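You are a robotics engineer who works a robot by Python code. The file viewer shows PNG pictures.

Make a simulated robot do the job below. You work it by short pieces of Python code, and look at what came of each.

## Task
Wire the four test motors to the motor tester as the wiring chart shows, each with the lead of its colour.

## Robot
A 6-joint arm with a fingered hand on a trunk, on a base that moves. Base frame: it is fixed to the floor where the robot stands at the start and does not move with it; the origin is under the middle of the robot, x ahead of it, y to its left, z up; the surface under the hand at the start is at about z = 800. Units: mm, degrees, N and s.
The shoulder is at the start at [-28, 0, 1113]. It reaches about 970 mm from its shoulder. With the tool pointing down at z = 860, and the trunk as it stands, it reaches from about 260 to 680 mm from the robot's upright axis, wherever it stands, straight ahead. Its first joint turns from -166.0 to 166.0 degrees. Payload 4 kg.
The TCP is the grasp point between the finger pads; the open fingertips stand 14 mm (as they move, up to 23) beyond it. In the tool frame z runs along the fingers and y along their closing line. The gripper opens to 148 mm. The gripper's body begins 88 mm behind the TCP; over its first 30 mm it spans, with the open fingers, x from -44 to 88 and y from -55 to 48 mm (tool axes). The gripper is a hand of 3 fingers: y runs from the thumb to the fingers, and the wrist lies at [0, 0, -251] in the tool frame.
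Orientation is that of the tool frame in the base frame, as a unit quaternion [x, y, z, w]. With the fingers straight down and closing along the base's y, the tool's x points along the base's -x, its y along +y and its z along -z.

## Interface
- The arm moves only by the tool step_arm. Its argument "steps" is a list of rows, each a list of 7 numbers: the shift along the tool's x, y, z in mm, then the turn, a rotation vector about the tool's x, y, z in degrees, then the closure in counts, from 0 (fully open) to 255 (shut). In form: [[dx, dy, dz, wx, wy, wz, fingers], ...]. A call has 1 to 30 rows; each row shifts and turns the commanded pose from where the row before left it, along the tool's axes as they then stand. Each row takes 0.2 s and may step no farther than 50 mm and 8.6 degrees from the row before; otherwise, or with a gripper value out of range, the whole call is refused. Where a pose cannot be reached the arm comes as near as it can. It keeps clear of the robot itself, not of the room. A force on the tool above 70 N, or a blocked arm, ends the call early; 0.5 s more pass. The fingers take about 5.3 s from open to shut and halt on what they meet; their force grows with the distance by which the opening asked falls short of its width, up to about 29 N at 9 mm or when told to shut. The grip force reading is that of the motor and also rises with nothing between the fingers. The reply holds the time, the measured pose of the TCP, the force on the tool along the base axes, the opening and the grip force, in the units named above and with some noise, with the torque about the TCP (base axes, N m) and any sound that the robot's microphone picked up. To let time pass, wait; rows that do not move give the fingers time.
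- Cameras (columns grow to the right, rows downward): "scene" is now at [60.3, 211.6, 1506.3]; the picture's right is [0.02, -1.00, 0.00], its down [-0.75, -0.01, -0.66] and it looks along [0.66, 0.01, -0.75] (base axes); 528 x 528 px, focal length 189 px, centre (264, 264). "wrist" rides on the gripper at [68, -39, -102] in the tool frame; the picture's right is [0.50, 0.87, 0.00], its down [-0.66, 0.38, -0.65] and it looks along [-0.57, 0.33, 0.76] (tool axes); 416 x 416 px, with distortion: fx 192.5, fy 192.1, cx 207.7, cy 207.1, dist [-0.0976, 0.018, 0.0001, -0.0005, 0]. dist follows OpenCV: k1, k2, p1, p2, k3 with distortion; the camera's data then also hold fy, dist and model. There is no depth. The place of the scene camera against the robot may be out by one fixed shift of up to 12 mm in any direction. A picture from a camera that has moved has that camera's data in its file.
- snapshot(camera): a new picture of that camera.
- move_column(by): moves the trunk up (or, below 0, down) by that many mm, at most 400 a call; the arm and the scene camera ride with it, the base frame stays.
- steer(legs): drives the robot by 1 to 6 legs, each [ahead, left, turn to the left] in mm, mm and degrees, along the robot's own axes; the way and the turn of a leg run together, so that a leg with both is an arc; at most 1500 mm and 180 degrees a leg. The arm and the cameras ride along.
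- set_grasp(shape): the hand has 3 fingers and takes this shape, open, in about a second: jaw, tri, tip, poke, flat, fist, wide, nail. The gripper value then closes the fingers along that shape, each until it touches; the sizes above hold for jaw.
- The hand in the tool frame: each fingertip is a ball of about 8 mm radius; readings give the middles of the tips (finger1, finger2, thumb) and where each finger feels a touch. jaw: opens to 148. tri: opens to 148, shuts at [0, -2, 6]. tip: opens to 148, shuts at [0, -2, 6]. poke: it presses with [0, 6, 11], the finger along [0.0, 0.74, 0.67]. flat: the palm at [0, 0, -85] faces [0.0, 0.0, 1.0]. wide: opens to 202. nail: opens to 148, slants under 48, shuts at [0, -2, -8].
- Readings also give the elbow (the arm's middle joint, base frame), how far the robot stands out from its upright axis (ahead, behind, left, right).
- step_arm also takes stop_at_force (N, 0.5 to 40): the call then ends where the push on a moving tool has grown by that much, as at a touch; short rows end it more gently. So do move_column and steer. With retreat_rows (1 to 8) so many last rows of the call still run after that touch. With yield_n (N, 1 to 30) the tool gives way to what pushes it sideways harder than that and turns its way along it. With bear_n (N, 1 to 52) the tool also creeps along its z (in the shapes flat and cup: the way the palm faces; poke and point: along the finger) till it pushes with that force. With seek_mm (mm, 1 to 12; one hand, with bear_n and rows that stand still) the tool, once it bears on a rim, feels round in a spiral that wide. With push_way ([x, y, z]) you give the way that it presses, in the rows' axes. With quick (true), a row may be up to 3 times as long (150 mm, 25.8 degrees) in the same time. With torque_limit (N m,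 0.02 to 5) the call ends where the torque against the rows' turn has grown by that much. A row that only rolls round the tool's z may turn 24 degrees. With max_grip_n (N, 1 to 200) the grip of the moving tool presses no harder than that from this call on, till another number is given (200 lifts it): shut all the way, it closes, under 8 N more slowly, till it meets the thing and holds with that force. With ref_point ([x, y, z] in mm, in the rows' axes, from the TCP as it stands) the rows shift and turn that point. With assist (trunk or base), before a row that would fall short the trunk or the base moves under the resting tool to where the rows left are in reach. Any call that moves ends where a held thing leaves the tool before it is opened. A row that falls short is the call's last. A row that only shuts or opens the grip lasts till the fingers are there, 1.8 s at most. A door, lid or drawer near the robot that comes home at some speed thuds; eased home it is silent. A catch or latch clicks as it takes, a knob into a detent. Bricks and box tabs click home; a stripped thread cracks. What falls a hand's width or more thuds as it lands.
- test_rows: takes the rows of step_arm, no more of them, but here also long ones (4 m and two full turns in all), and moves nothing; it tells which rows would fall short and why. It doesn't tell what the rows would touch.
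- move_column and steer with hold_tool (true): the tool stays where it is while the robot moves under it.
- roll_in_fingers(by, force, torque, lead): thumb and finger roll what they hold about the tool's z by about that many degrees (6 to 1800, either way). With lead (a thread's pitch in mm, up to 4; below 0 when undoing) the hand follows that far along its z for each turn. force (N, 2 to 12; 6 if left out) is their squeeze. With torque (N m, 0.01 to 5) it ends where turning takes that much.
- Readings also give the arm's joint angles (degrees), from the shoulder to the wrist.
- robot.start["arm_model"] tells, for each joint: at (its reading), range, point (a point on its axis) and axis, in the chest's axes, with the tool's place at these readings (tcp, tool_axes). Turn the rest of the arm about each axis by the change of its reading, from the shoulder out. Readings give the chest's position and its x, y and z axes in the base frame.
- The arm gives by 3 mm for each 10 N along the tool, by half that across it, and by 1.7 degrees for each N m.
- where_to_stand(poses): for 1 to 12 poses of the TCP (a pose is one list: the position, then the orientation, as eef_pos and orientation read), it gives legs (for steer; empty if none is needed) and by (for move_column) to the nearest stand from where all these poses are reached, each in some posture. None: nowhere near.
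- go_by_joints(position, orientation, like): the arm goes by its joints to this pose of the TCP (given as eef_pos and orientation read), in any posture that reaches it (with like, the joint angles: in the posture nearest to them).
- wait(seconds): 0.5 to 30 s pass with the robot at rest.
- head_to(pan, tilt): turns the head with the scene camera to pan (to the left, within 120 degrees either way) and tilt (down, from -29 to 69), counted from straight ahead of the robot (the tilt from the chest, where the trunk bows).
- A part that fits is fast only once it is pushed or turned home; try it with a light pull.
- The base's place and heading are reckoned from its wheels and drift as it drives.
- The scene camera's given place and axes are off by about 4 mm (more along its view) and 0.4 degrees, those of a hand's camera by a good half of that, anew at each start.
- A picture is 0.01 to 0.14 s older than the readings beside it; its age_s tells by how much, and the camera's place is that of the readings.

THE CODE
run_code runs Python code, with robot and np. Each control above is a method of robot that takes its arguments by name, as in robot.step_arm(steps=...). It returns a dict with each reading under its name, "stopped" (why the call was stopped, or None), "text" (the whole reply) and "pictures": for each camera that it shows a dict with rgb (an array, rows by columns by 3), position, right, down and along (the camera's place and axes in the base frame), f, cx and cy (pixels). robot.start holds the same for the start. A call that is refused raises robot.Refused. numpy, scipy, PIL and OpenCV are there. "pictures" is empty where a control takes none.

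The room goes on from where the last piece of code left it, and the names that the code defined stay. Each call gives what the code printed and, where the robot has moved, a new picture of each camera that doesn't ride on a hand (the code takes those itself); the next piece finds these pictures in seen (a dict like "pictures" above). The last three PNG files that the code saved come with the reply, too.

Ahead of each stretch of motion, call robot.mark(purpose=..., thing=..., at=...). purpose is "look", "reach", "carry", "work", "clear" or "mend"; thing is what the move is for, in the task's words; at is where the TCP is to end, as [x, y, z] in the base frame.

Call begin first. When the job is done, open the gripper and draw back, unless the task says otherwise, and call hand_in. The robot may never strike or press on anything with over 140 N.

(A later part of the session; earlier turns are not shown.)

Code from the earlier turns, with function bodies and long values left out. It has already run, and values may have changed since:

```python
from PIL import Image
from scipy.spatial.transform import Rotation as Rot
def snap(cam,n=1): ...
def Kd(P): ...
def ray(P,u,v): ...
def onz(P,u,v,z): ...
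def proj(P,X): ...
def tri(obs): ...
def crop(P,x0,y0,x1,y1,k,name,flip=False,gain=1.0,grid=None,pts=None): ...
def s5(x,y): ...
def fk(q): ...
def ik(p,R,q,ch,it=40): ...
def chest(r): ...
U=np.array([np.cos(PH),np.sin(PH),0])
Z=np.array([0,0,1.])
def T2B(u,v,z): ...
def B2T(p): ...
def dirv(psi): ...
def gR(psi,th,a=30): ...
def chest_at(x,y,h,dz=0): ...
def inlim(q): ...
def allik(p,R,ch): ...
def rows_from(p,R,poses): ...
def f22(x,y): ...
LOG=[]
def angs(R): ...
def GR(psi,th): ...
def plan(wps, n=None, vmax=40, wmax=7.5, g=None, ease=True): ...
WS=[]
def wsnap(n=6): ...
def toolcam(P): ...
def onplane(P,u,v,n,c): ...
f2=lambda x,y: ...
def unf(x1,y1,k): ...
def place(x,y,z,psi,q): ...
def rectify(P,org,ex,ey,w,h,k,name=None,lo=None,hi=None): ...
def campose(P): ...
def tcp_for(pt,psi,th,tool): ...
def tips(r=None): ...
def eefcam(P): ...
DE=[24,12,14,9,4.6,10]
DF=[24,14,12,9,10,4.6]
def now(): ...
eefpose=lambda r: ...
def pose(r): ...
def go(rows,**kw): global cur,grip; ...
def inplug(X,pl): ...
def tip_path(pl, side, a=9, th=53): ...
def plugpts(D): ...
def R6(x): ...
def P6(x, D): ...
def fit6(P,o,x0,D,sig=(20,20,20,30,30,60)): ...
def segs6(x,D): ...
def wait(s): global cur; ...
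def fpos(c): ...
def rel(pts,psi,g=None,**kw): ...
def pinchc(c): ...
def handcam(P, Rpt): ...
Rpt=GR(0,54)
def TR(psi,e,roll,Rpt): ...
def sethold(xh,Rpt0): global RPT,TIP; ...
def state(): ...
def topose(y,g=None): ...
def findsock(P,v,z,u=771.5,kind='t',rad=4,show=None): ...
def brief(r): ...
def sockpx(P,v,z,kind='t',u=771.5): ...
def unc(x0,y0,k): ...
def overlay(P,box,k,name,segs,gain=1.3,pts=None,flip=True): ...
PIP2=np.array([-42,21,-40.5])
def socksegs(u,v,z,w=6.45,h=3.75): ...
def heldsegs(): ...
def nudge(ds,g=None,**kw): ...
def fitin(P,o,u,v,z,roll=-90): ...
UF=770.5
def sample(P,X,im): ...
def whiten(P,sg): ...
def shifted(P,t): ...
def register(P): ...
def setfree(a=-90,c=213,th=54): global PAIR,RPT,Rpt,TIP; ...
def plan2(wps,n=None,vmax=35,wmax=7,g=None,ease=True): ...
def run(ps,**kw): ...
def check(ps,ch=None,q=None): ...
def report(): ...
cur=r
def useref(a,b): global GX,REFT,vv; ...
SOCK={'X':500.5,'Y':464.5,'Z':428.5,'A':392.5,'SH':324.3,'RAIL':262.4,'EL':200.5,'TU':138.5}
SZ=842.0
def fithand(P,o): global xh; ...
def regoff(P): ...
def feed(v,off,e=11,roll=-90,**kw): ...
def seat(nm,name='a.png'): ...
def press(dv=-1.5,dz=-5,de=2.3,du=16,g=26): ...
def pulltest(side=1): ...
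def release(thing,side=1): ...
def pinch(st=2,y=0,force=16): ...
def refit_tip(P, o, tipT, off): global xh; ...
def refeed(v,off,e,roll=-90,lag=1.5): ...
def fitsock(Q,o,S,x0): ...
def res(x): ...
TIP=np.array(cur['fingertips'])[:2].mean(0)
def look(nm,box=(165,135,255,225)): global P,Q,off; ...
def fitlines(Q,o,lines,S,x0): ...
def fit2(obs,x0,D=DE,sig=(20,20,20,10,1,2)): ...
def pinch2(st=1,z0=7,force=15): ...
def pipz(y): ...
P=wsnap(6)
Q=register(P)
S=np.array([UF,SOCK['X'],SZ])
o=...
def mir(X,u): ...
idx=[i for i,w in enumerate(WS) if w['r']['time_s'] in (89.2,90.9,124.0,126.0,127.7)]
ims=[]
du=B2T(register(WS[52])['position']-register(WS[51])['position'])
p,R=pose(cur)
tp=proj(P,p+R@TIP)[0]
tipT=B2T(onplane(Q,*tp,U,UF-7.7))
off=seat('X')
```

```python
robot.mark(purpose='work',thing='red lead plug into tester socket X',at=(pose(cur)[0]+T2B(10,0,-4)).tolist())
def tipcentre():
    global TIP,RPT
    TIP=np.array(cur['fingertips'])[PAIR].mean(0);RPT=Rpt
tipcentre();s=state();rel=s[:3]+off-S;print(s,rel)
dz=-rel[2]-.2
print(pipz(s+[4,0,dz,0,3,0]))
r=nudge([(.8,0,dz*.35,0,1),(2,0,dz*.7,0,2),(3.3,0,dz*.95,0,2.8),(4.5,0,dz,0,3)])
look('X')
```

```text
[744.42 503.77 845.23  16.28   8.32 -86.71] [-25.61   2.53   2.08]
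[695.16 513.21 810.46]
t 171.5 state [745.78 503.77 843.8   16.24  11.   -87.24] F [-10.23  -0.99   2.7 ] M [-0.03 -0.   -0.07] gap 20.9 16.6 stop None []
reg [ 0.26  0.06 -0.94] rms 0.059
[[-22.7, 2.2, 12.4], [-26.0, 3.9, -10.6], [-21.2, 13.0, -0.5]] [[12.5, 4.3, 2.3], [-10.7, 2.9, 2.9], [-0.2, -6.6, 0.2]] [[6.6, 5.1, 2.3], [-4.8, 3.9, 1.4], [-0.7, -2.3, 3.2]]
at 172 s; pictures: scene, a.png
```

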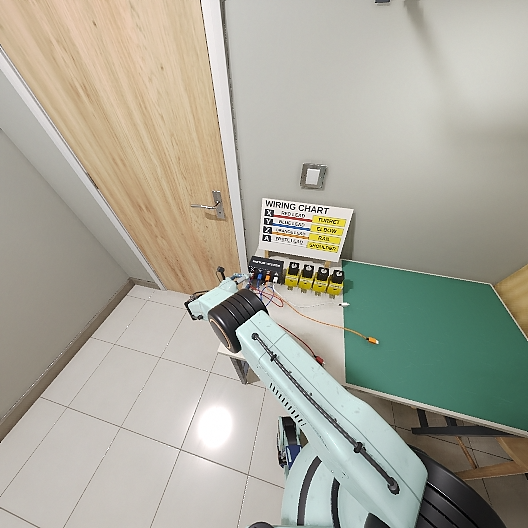

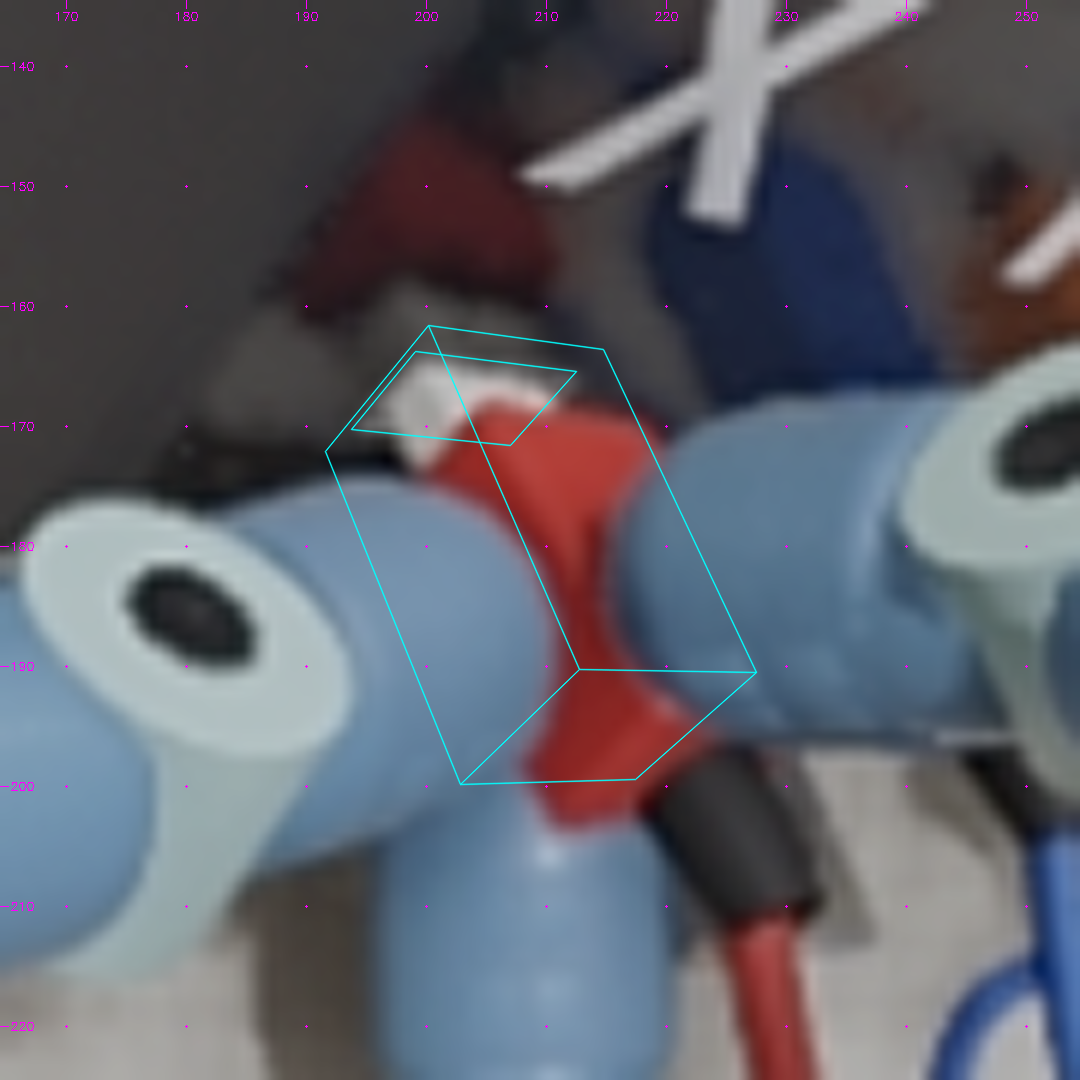

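```python
f=unc(165,135,12)
x7=fitsock(Q,{'tFR':f(480,397),'bFR':f(660,412),'tRL':f(543,838),'tRR':f(660,700),'rel':f(772,918)},S,np.r_[T2B(*(S+[-30,0,3])),12,6,-90])
overlay(Q,(165,135,255,225),12,'a.png',segs6(x7,DE)+socksegs(UF,SOCK['X'],SZ),flip=False,gain=1.5)
Qb=register(WS[66]);Sb=np.array([UF,SOCK['Y'],SZ])
_=fitsock(Qb,{'tFR':f(415,348),'bFR':f(585,368),'tRL':f(455,792),'tRR':f(570,668),'rel':f(662,882)},Sb,np.r_[T2B(*(Sb+[-27,0,0])),12,0,-90])
```

```text
ang [  9.25   8.62 -90.65] rear [-30.11   0.26   4.58] tip [ 2.48 -1.3  -0.36] res 2.038723472724726
reg [ 1.66 -0.4  -1.96] rms 0.031
ang [  4.98   4.83 -91.24] rear [-27.87   2.41   1.23] tip [ 4.77 -1.6  -1.54] res 2.255911917186424
at 172 s; pictures: a.png
```

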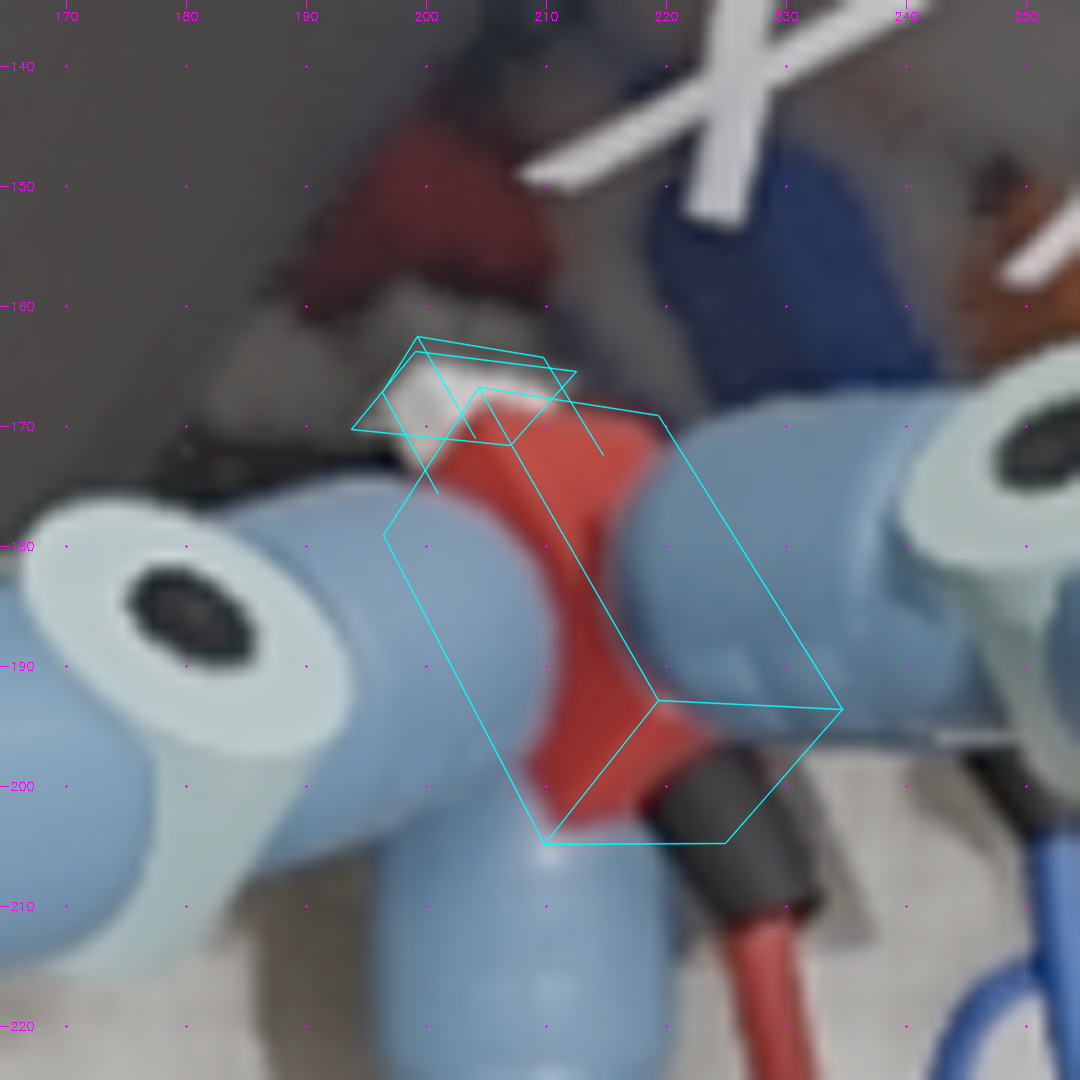

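```python
r=nudge([(0,0,-1,0,.6),(.5,-.2,-1.8,0,1.2),(2.5,-.7,-2.2,0,1.5),(5,-1.3,-2.4,0,1.5),(8,-2,-2.5,0,1.5),(11,-2.7,-2.6,0,1.5),(11,-2.7,-2.6,0,1.5),(11,-2.7,-2.6,0,1.5)],max_grip_n=29)
look('X')
```

```text
t 173.4 state [756.45 505.77 844.14  16.31  12.42 -87.18] F [-15.07   5.22   5.71] M [-0.16 -0.01 -0.08] gap 19.5 29.0 stop None []
reg [-1.05 -0.73 -2.02] rms 0.202
[[-14.6, 4.5, 9.7], [-15.2, 12.1, -11.9], [-18.2, 11.6, 0.1]] [[10.3, 4.0, 0.9], [-11.2, -4.0, 0.7], [-0.1, -1.0, -3.9]] [[4.7, 6.0, 8.6], [-6.0, -2.0, 5.8], [-0.5, -1.4, 2.1]]
at 173 s; pictures: scene, a.png
```

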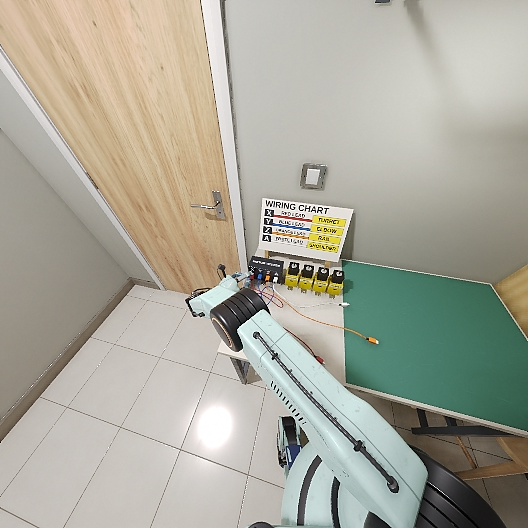

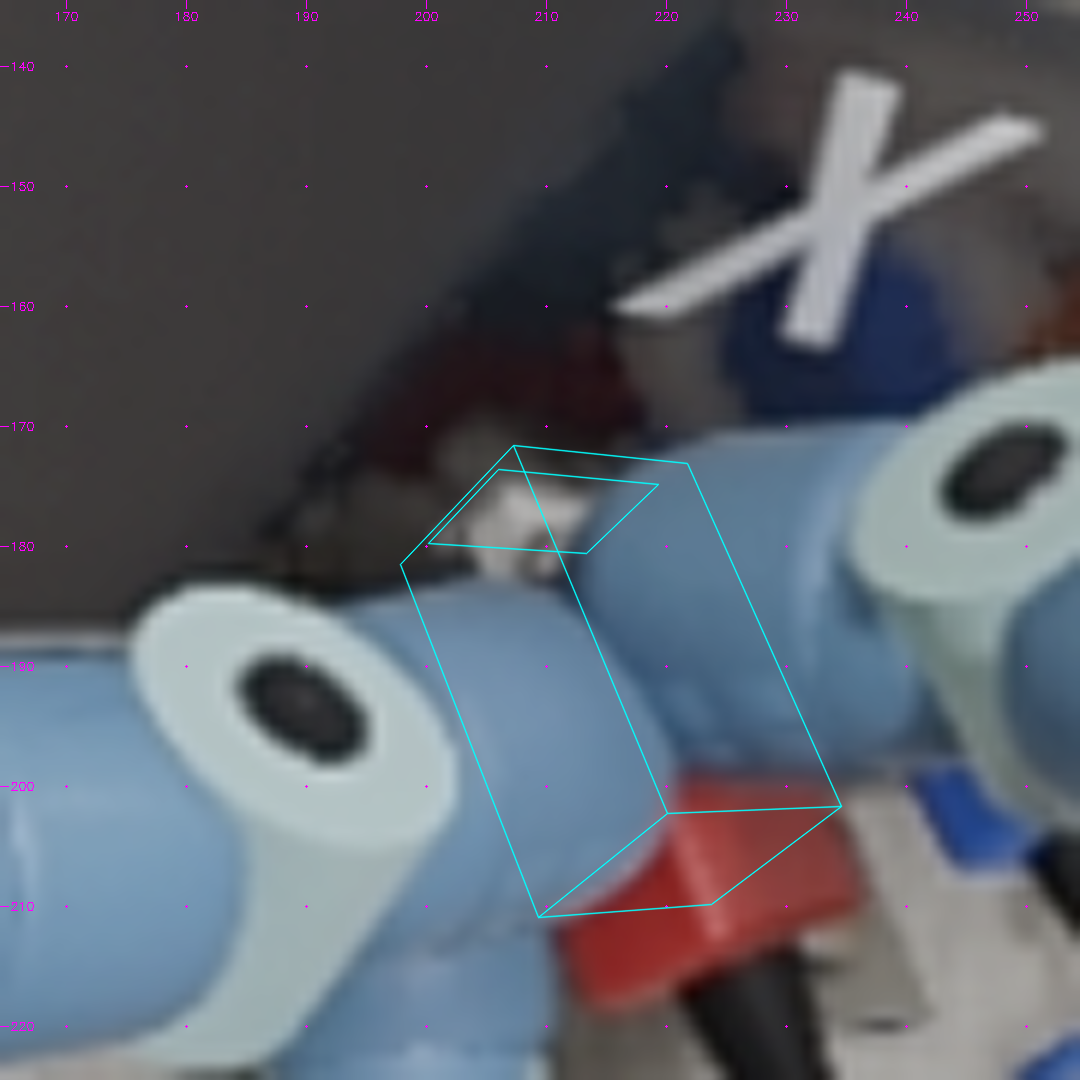

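```python
off=np.array([.3,-.4,-1.]);Q=dict(P);Q['position']=P['position']+T2B(*off)
x8=fitsock(Q,{'tRR':f(720,945),'bRR':f(870,905),'tRL':f(592,1018)},S,np.r_[T2B(*(S+[-29,-2,-4])),15,-8,-90])
overlay(Q,(175,155,265,245),12,'a.png',segs6(x8,DE)+socksegs(UF,SOCK['X'],SZ),flip=False,gain=1.5,pts=proj(Q,P6(x8,DE)['rel']))
p,R=pose(cur)
print([(B2T(t)+off-S).round(1) for t in tips()],[(B2T(p+R@t)+off-S).round(1) for t in cur['touch']],B2T(p+R@PIP2))
```

```text
ang [ 19.8   -5.88 -90.26] rear [-27.31  -4.1   -2.99] tip [5.21 0.35 0.4 ] res 1.3794889255184017
[array([-13.2,   4.8,  10.7]), array([-13.9,  12.4, -10.9]), array([-16.8,  11.9,   1.1])] [array([-9.1, -0.8,  3.9]), array([-9.6,  7.9, -6.7]), array([-11.8,   9.1,  -0.5])] [702.57 514.79 812.55]
at 173 s; pictures: a.png
```

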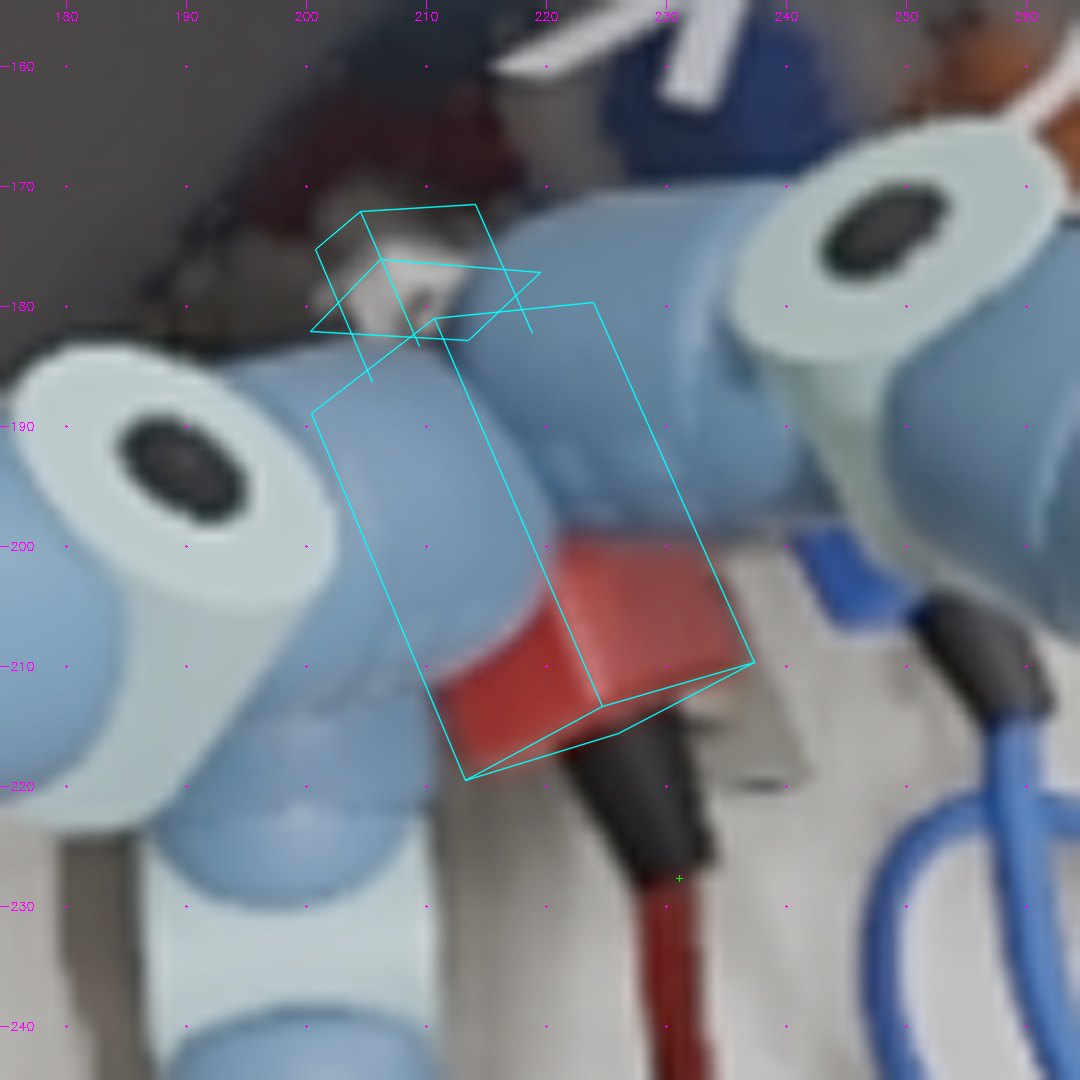

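```python
TIP=np.array([0,6.6,3.4]);s=state();rear=B2T(x8[:3])-S
tg=np.r_[S-off+rear+[-1.3,-1.5,2.2],14,13.5,-90]
robot.mark(purpose='mend',thing='red lead plug at tester socket X (fingers slid)',at=topose(tg)[0].tolist())
ps=[topose(s+np.r_[d,0,0,0],g) for d,g in[((-3.5,1,1),255),((-7,2,2),255),((-7,2,2),210)]]
run(ps)
s=state();d=tg-s;print(d)
ps=[topose(s+d*np.array([a,b,a,a,a,a]),210) for a,b in[(.25,.05),(.6,.35),(.9,.75),(1,1)]]
check(ps);run(ps);look('X')
```

```text
t 175.1 state [751.02 499.11 842.58  16.33  13.04 -87.21] F [-7.82 -3.14  0.2 ] M [ 0.01 -0.02 -0.04] gap 25.8 0.1 stop None []
[-9.43 -3.81 -0.37 -2.33  0.46 -2.79]
n 4 qmin [ -45.   75.   58.  -86.   85. -138.] qmax [ -45.   76.   59.  -85.   87. -136.] dq 1.0 step 3.4 1.13
t 176.4 state [740.96 497.53 841.42  14.16  13.19 -89.54] F [-6.2  -0.32  2.7 ] M [-0.01 -0.07  0.06] gap 27.2 0.0 stop None []
reg [ 1.46 -2.26 -1.09] rms 0.039
[[-24.4, -9.8, 16.6], [-32.7, -10.6, -20.1], [-7.2, 20.0, -6.6]] [[18.6, 10.7, 5.5], [-19.0, 11.2, 6.1], [0.0, -26.3, 7.1]] [None, None, [4.7, -28.4, 16.1]]
at 176 s; pictures: scene, a.png
```

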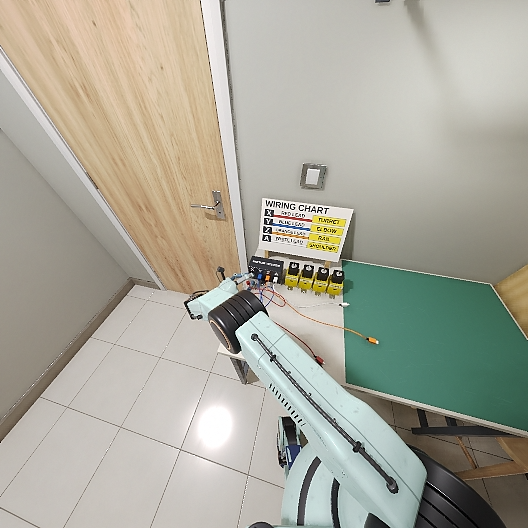

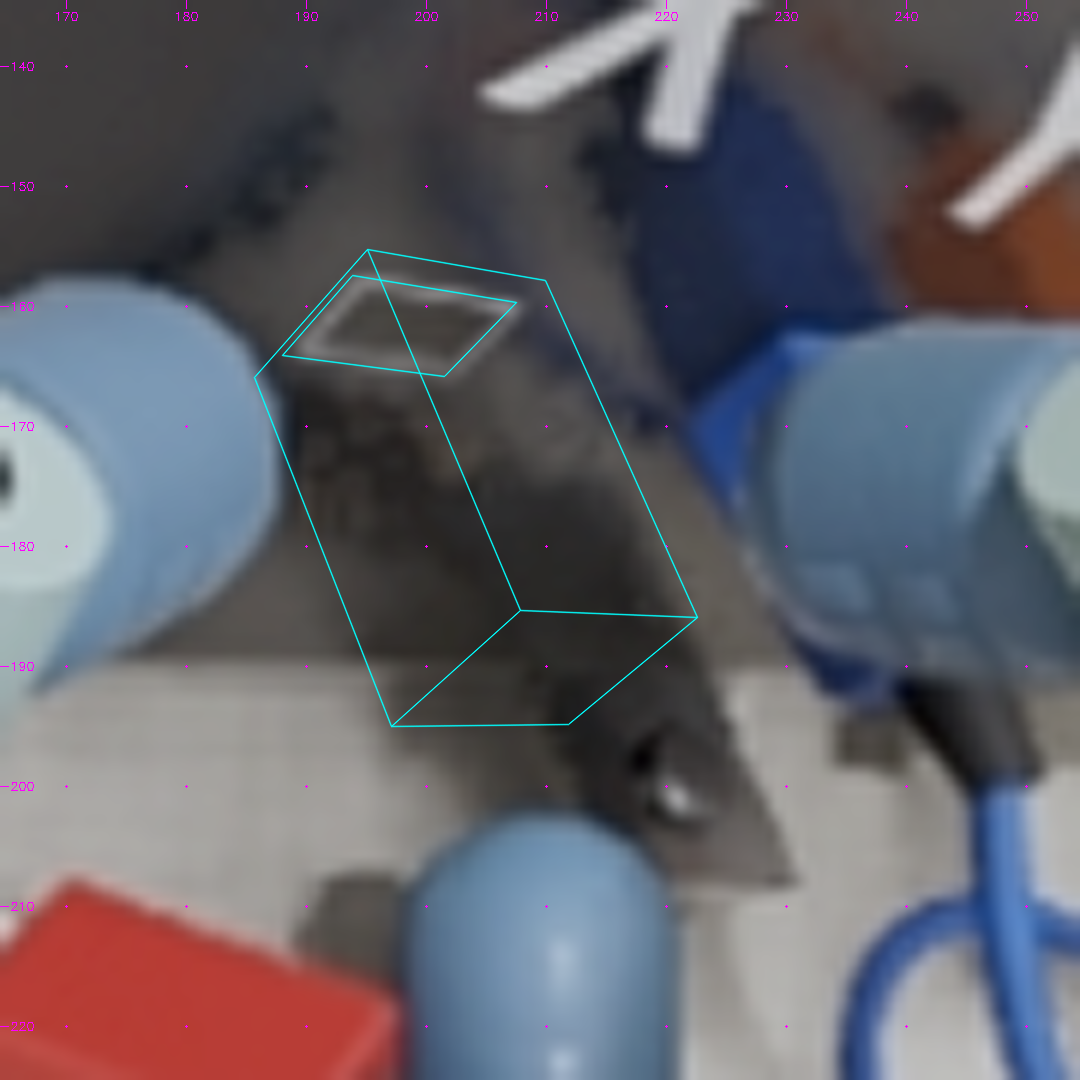

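```python
overlay(Q,(0,0,416,416),2.5,'a.png',[],flip=False,gain=1.1)
overlay(Q,(125,175,245,295),9,'b.png',[],flip=False,gain=1.2)
Sc=snap('scene',8);crop(Sc,210,240,400,390,6,'c.png',grid=10)
for r in LOG[-2:]: print(r['text'])
```

```text
time_s: 175.1
eef_pos: [629.8, 652.1, 841.2]
orientation: [0.772, -0.103, 0.611, 0.142]
force: [-7.0, -4.7, 0.2]
moment: [0.01, -0.02, -0.04]
finger_gap: 25.8
finger_force: 0.1
shape: jaw
fingertips: [[18.6, 10.7, 5.5], [-19.0, 11.2, 6.1], [-0.3, -15.7, 3.9]]
touch: [-, -, [5.6, -15.8, 13.0]]
joint angles: [-44.5, 74.9, 0.0, 59.2, -86.5, 84.5, -135.7]
elbow: [332.2, 499.1, 1136.4]
joints allow a turn about the tool's z of: [300.0, -30.0]
trunk travel left (down, up): [-264.0, 53.0]
robot x, y, heading: [218.1, 156.2, 24.7]
stands out: [603.0, 286.0, 519.0, 260.0]
chest position: [164.6, 135.6, 1116.8]
chest axes: [[0.9016, 0.4084, -0.1426], [-0.4126, 0.9109, 0.0001], [0.1299, 0.0587, 0.9898]]
head pan, tilt: [1.1, 48.3]
time_s: 176.4
eef_pos: [621.5, 648.6, 842.8]
orientation: [0.764, -0.103, 0.615, 0.166]
force: [-6.0, -1.6, 2.7]
moment: [0.0, -0.07, 0.06]
finger_gap: 27.2
finger_force: 0.0
shape: jaw
fingertips: [[18.6, 10.7, 5.5], [-19.0, 11.2, 6.1], [0.0, -26.3, 7.1]]
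touch: [-, -, [4.7, -28.4, 16.1]]
joint angles: [-45.1, 76.1, 0.0, 57.8, -85.4, 87.2, -137.6]
elbow: [329.4, 497.5, 1127.1]
joints allow a turn about the tool's z of: [310.0, -30.0]
trunk travel left (down, up): [-264.0, 53.0]
robot x, y, heading: [218.1, 156.3, 24.7]
stands out: [604.0, 286.0, 524.0, 260.0]
chest position: [164.7, 135.8, 1116.9]
chest axes: [[0.9016, 0.4084, -0.1427], [-0.4126, 0.9109, 0.0], [0.13, 0.0588, 0.9898]]
head pan, tilt: [1.1, 48.3]
at 176 s; pictures: a.png, b.png, c.png
```

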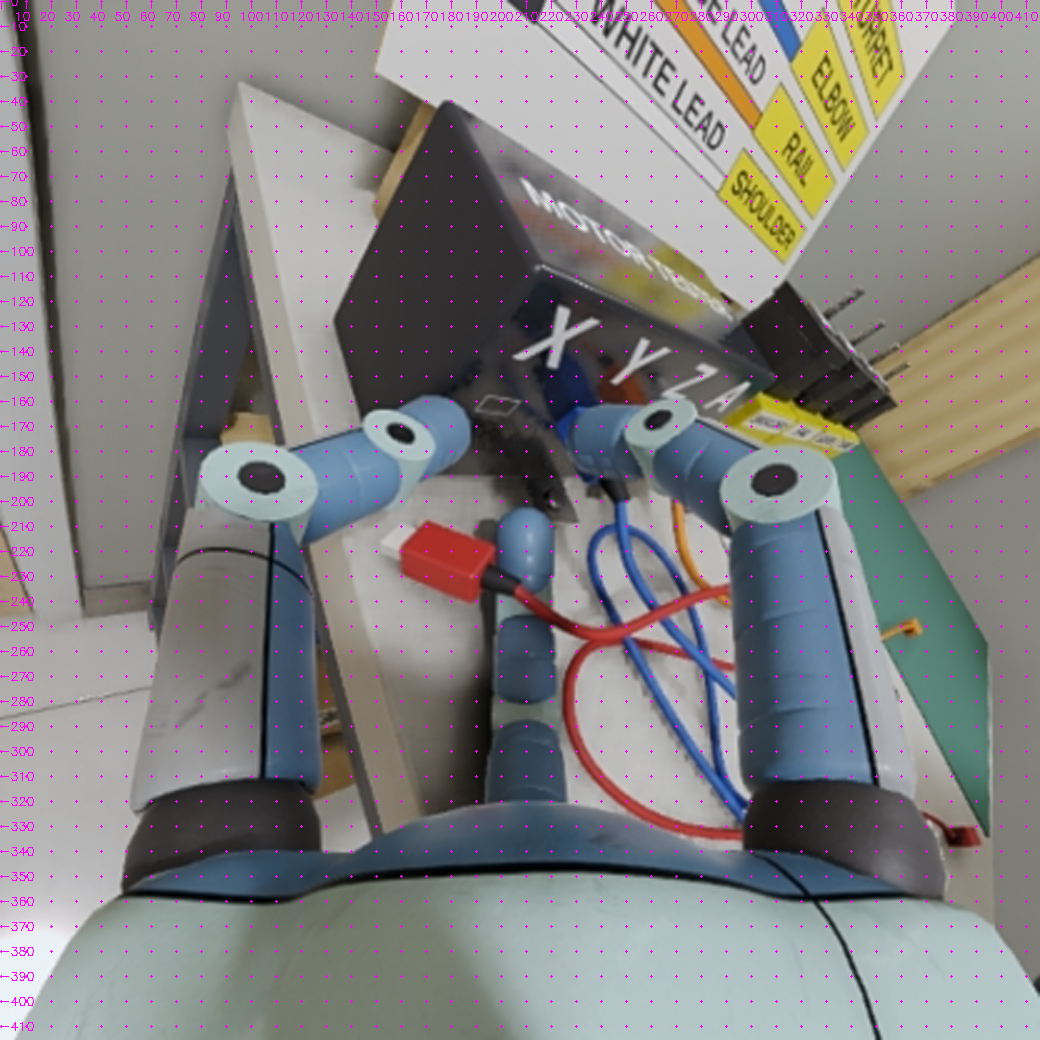

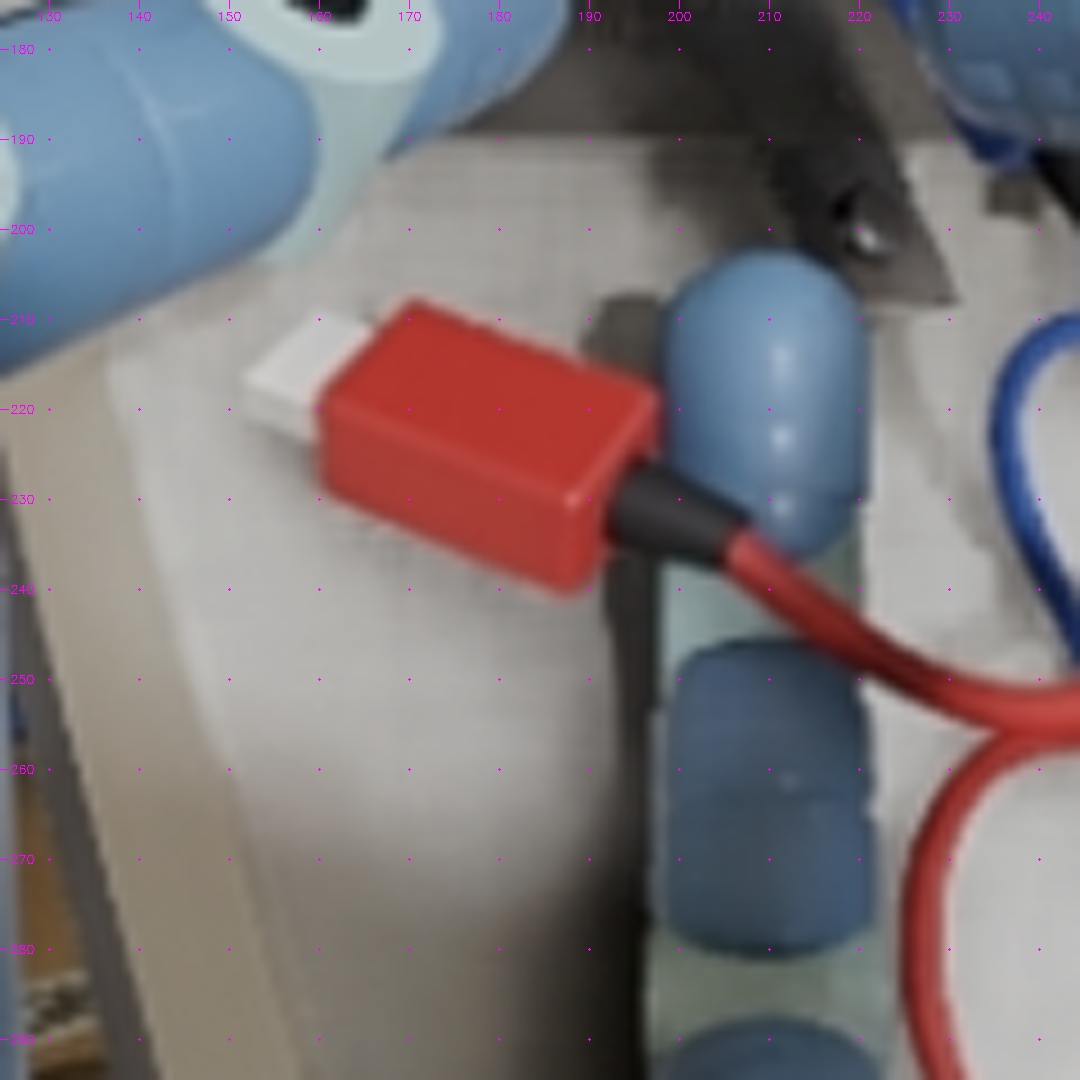

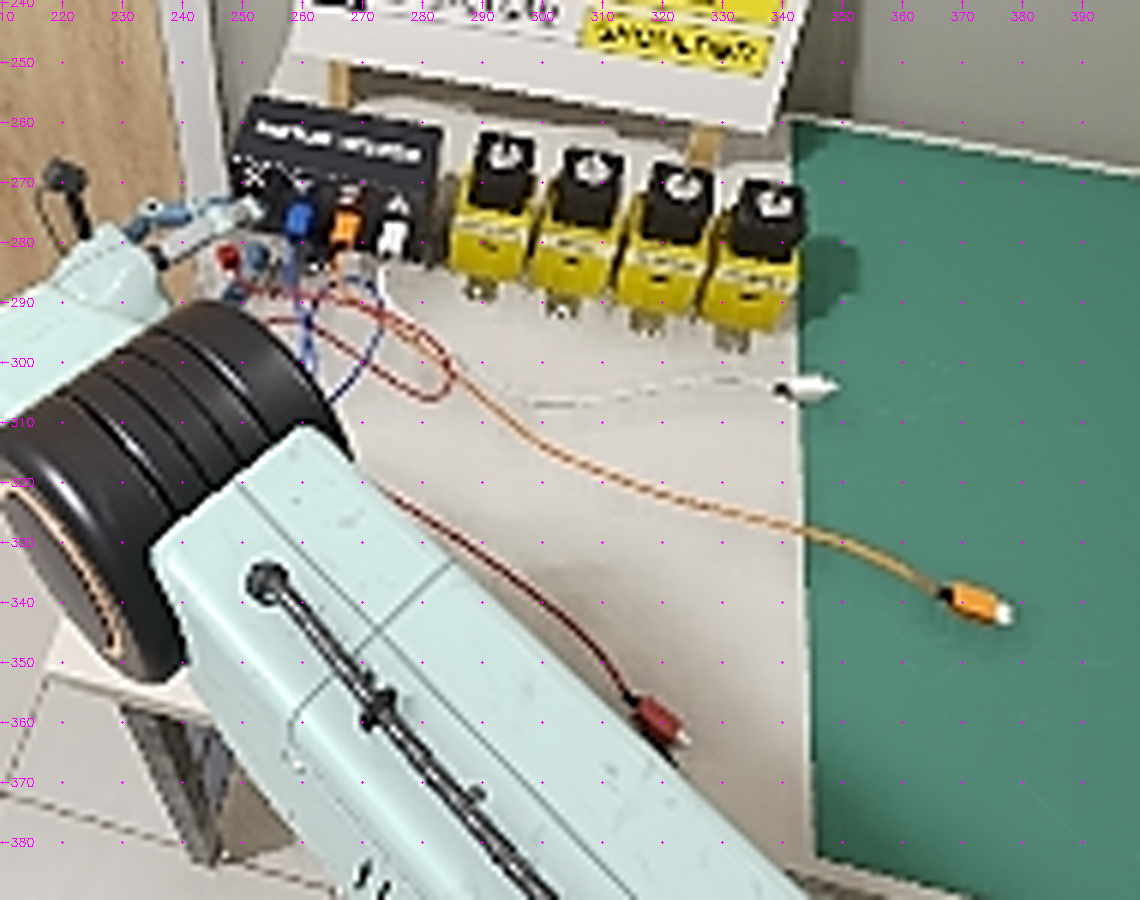

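```python
f=unc(125,175,9)
o={'tFR':f(416,295),'tFL':f(316,405),'tRL':f(570,500),'tRR':f(662,392),'bRL':f(575,602),'bFL':f(320,492),'rel':f(738,542),'mL':f(243,376),'mR':f(318,311)}
x9=fit6(Q,o,np.r_[T2B(725,515,830),70,10,0],DF,sig=(30,30,30,40,40,40))
print(B2T(x9[:3]),B2T(P6(x9,DF)['rel']),B2T(x9[:3]+R6(x9)@[33,0,0]))
overlay(Q,(125,175,245,295),9,'a.png',segs6(x9,DF),flip=False,gain=1.2)
print([B2T(t)+off for t in tips()],B2T(pose(cur)[0]+pose(cur)[1]@PIP2)+off)
for px in[(105,345),(215,740),(300,1070)]: print('edge',B2T(onz(Q,*f(*px),798)))
g=unc(0,0,2.5)
for px in[(600,643),(568,700),(620,795),(740,835),(730,668)]: print('red',B2T(onz(Q,*g(*px),800)))
for px in[(620,527),(592,560),(740,815),(700,620)]: print('blue',B2T(onz(Q,*g(*px),801)))
```

```text
fit [608.16 644.91 816.32  43.44  35.85  -4.2 ] sd [0.52 0.75 1.07 0.94 0.83 1.34] maxres 1.1000706521349457
[728.95 504.37 816.32] [722.04 500.14 822.18] [751.77 518.32 797.  ]
[array([746.14, 490.7 , 858.57]), array([737.77, 489.93, 821.91]), array([763.27, 520.51, 835.43])] [689.54 507.77 809.58]
edge [754.15 534.21 798.  ]
edge [721.01 534.1  798.  ]
edge [696.57 534.91 798.  ]
red [700.   448.98 800.  ]
red [686.55 475.35 800.  ]
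red [652.43 469.14 800.  ]
red [611.76 415.56 800.  ]
red [666.26 366.17 800.  ]
blue [745.37 404.35 801.  ]
blue [732.14 434.27 801.  ]
blue [617.56 411.48 801.  ]
blue [692.69 374.49 801.  ]
at 176 s; pictures: a.png
```

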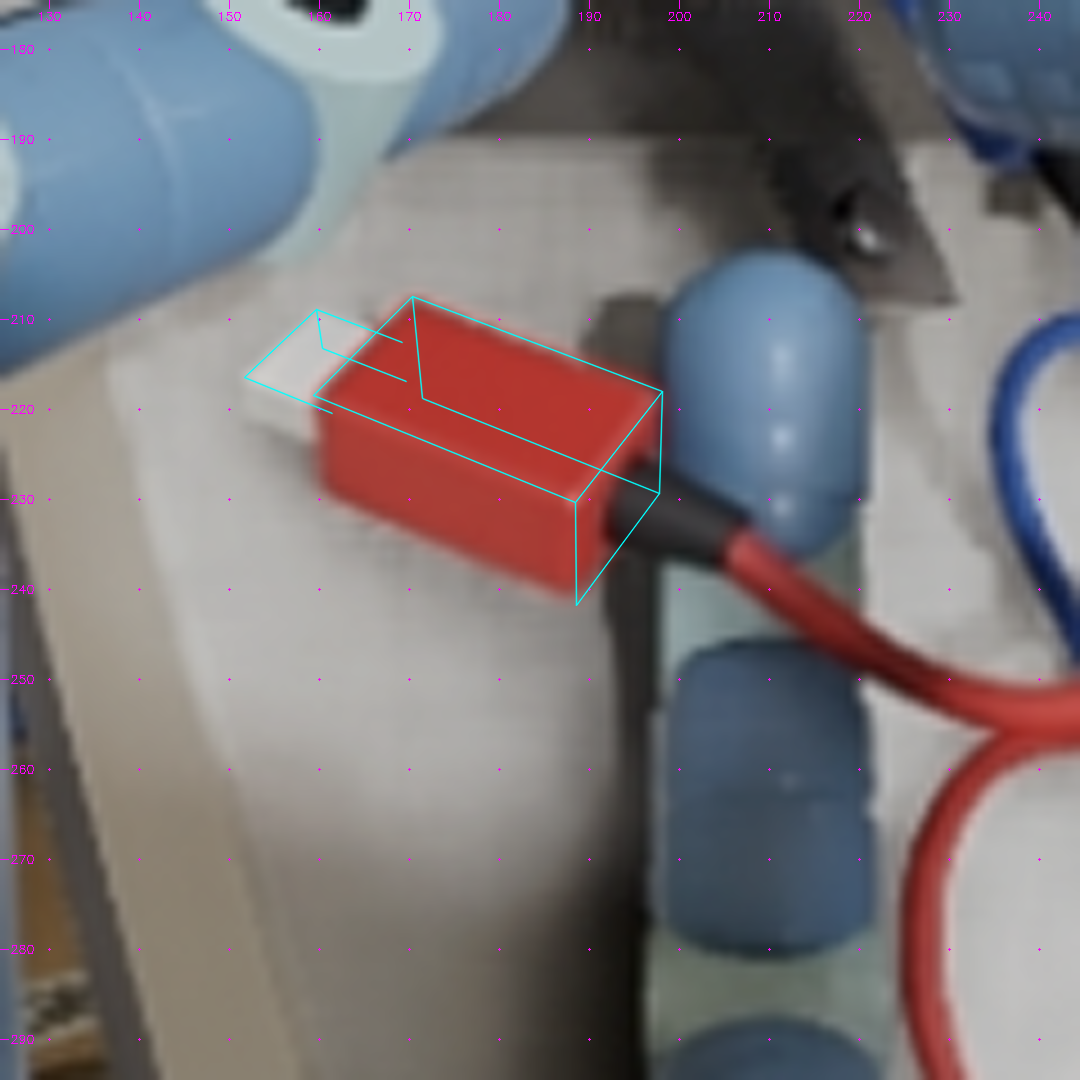

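```python
robot.mark(purpose='mend',thing='red lead plug (came out of socket X)',at=(pose(cur)[0]+T2B(-66,24,55)).tolist())
r=nudge([(-5,0,.5),(-14,1,.5,0,1),(-27,3,-.5,0,2.5),(-41,7,-1,0,4),(-54,13,4,0,5),(-63,20,22,0,7),(-66,24,55,0,10)])
P=wsnap(6)
overlay(P,(0,0,416,416),2.5,'a.png',[],flip=False,gain=1.1)
overlay(P,(130,130,250,250),9,'b.png',[],flip=False,gain=1.2)
```

```text
t 178.3 state [678.91 520.24 896.4   13.92  23.47 -89.74] F [-0.15 -0.68 -0.6 ] M [-0.04 -0.03 -0.02] gap 26.1 0.0 stop None []
at 179 s; pictures: scene, a.png, b.png
```

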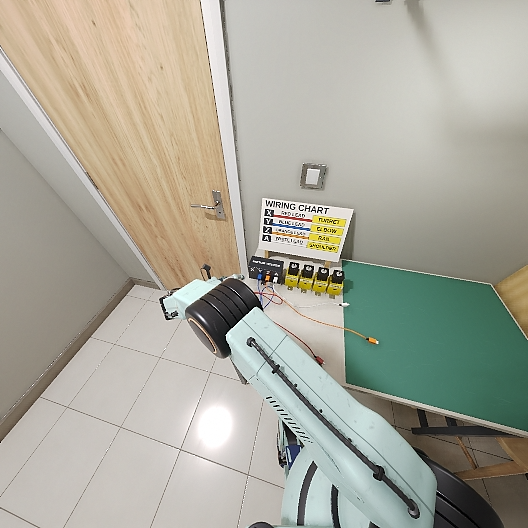

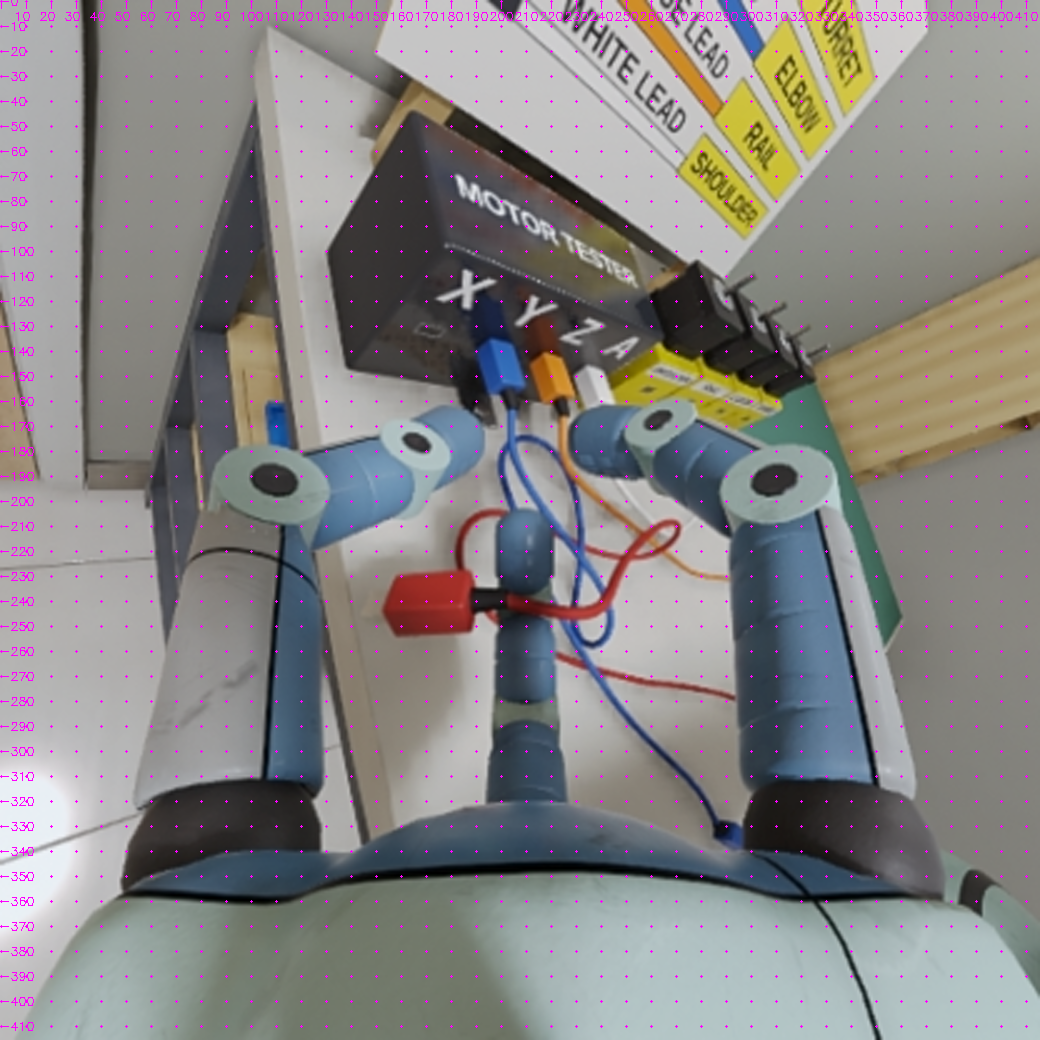

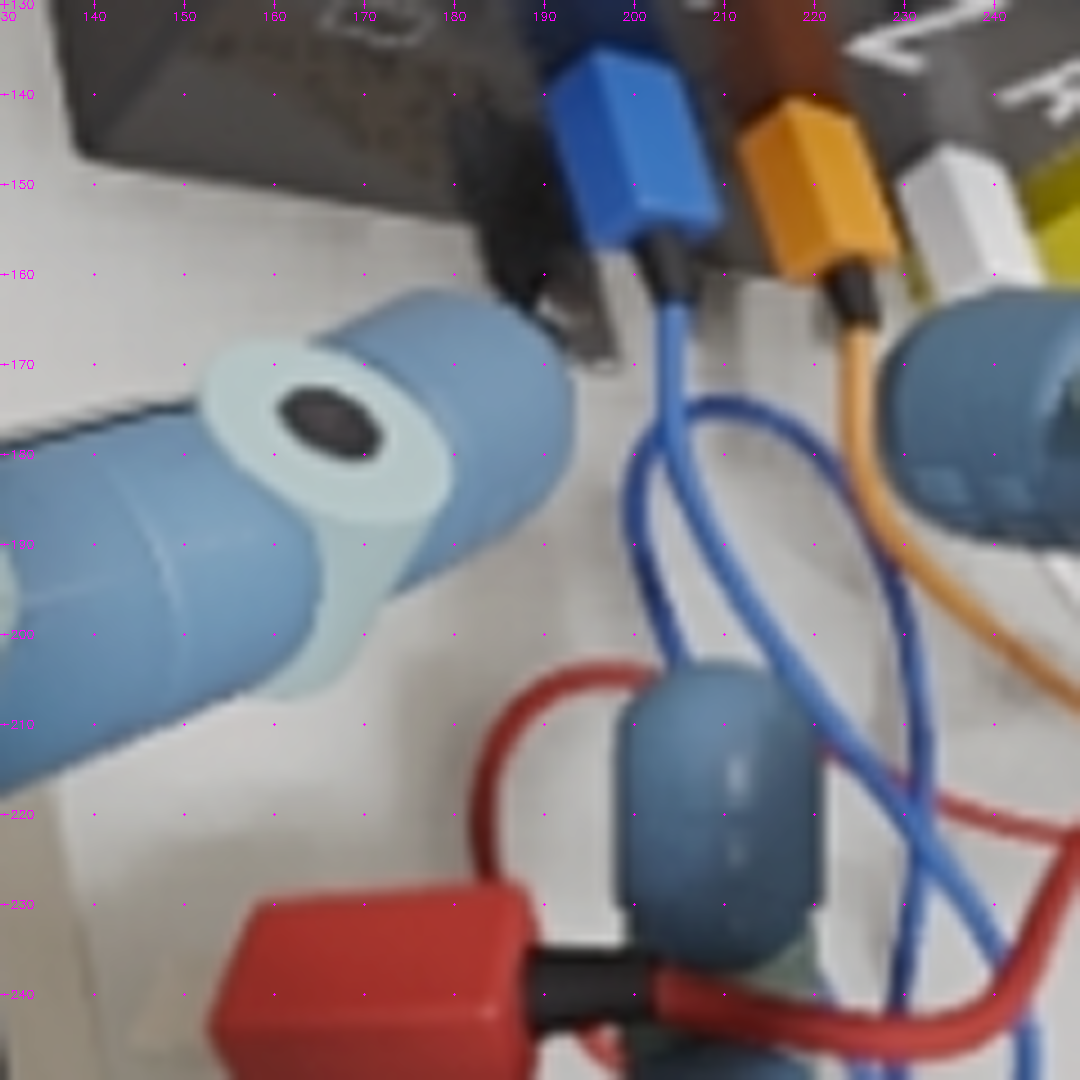

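```python
from scipy.spatial.transform import Slerp
DIP2=np.array([-25.5,14.7,-11]);p,R=pose(cur);d0=B2T(p+R@DIP2);print(d0,B2T(R[:,2]))
g=unc(0,0,2.5)
x10=fit6(P,{'tRR':g(472,569),'tRL':g(462,606),'bRL':g(474,631),'tFR':g(396,575),'tFL':g(382,610),'bFL':g(396,636),'rel':g(508,600)},np.r_[T2B(*(d0+[8,10,0])),50,50,0],DF,sig=(30,30,30,40,40,40))
print(B2T(x10[:3]),B2T(x10[:3]+R6(x10)@[33,0,0]))
ax=np.cross(R[:,2],-Z);ax/=np.linalg.norm(ax)
d1=np.array([610,478,836.]);n=12;ps=[]
for t in np.cumsum([.5,.8,1,1,1,1,1,1,1,1,.8,.5])/10.6:
    Rk=Rot.from_rotvec(ax*np.radians(62*t**1.5)).as_matrix()@R;a=1-(1-t)**1.8
    ps.append((T2B(*(d0+(d1-d0)*a))-Rk@DIP2,Rk,210-12*t))
check(ps)
for p_,R_,g_ in ps[::2]+ps[-1:]: print([B2T(p_+R_@t).round().tolist() for t in list(fpos(g_))+[DIP2,PIP2]])
```

```text
[653.65 521.42 879.56] [ 0.76 -0.56 -0.32]
fit [530.06 656.75 870.9   83.37  53.37  27.82] sd [0.26 0.78 1.15 0.86 1.23 1.58] maxres 0.9059796048206579
[655.02 532.19 870.9 ] [661.31 550.85 844.41]
code129:9: RuntimeWarning: invalid value encountered in scalar power
  Rk=Rot.from_rotvec(ax*np.radians(62*t**1.5)).as_matrix()@R;a=1-(1-t)**1.8
BAD [640.94 480.89 830.38] [ -35.12   43.61    0.     91.59  -28.7    40.16 -178.  ] 8.205478411297159e-08
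numpy/linalg/_linalg.py:2431: RuntimeWarning: invalid value encountered in det
  r = _umath_linalg.det(a, signature=signature)
Traceback (most recent call last):
  File "code129", line 11, in <module>
    check(ps)
    ~~~~~^^^^
  File "code63", line 4, in check
    q[3]=max(q[3],20);q,e=ik(p,R,q,chh);Q.append(q[IDX])
                          ~~^^^^^^^^^^^
  File "code4", line 16, in ik
    e=np.r_[(p-pp)/300,Rot.from_matrix(R@RR.T).as_rotvec()]
                       ~~~~~~~~~~~~~~~^^^^^^^^
numpy.linalg.LinAlgError: SVD did not converge
at 179 s; pictures: none, as the robot has not moved
```

```python
ps=[]
for t in np.minimum(1,np.cumsum([.5,.8,1,1,1,1,1,1,1,1,1,1,.8,.5])/12.6):
    Rk=Rot.from_rotvec(ax*np.radians(62*t**1.3)).as_matrix()@R@Rot.from_euler('z',40*t,degrees=True).as_matrix();a=1-(1-t)**1.5
    ps.append((T2B(*(d0+(d1-d0)*a))-Rk@DIP2,Rk,210-12*t))
check(ps)
for p_,R_,g_ in ps[::2]+ps[-1:]: print([B2T(p_+R_@t).round().tolist() for t in list(fpos(g_))+[DIP2,PIP2]])
assert min(B2T(p_+R_@t)[2] for p_,R_,g_ in ps for t in fpos(g_))>814
robot.mark(purpose='mend',thing='red lead plug (hooked on a finger, set down)',at=ps[-1][0].tolist())
run(ps);print(cur['joint angles'])
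P=wsnap(6)
overlay(P,(0,0,416,416),2.5,'a.png',[],flip=False,gain=1.1)
```

```text
n 14 qmin [ -51.   41.   70.  -74.   37. -145.] qmax [ -32.   64.   95.  -23.   86. -125.] dq 8.0 step 9.5 6.88
[[683.0, 512.0, 911.0], [669.0, 513.0, 877.0], [693.0, 539.0, 887.0], [651.0, 519.0, 877.0], [619.0, 531.0, 873.0]]
[[675.0, 497.0, 900.0], [659.0, 503.0, 867.0], [685.0, 527.0, 880.0], [642.0, 510.0, 868.0], [611.0, 523.0, 867.0]]
[[667.0, 481.0, 887.0], [649.0, 494.0, 855.0], [678.0, 514.0, 871.0], [633.0, 501.0, 859.0], [602.0, 516.0, 862.0]]
[[660.0, 466.0, 872.0], [640.0, 486.0, 844.0], [672.0, 502.0, 861.0], [625.0, 493.0, 851.0], [596.0, 509.0, 860.0]]
[[652.0, 454.0, 857.0], [631.0, 480.0, 834.0], [667.0, 490.0, 850.0], [619.0, 487.0, 845.0], [592.0, 503.0, 859.0]]
[[644.0, 443.0, 842.0], [623.0, 475.0, 826.0], [663.0, 480.0, 838.0], [613.0, 481.0, 839.0], [591.0, 497.0, 859.0]]
[[637.0, 437.0, 829.0], [617.0, 474.0, 821.0], [659.0, 474.0, 828.0], [610.0, 478.0, 836.0], [592.0, 493.0, 861.0]]
[[635.0, 436.0, 826.0], [616.0, 474.0, 820.0], [658.0, 472.0, 826.0], [610.0, 478.0, 836.0], [593.0, 492.0, 862.0]]
t 182.4 state [629.48 458.04 824.29  29.69  49.5  -12.7 ] F [-0.31  0.47  0.3 ] M [-0.03 -0.03  0.02] gap 31.8 0.0 stop None []
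[-32.2, 41.6, 0.0, 95.0, -22.2, 37.3, -145.6]
at 183 s; pictures: scene, a.png
```

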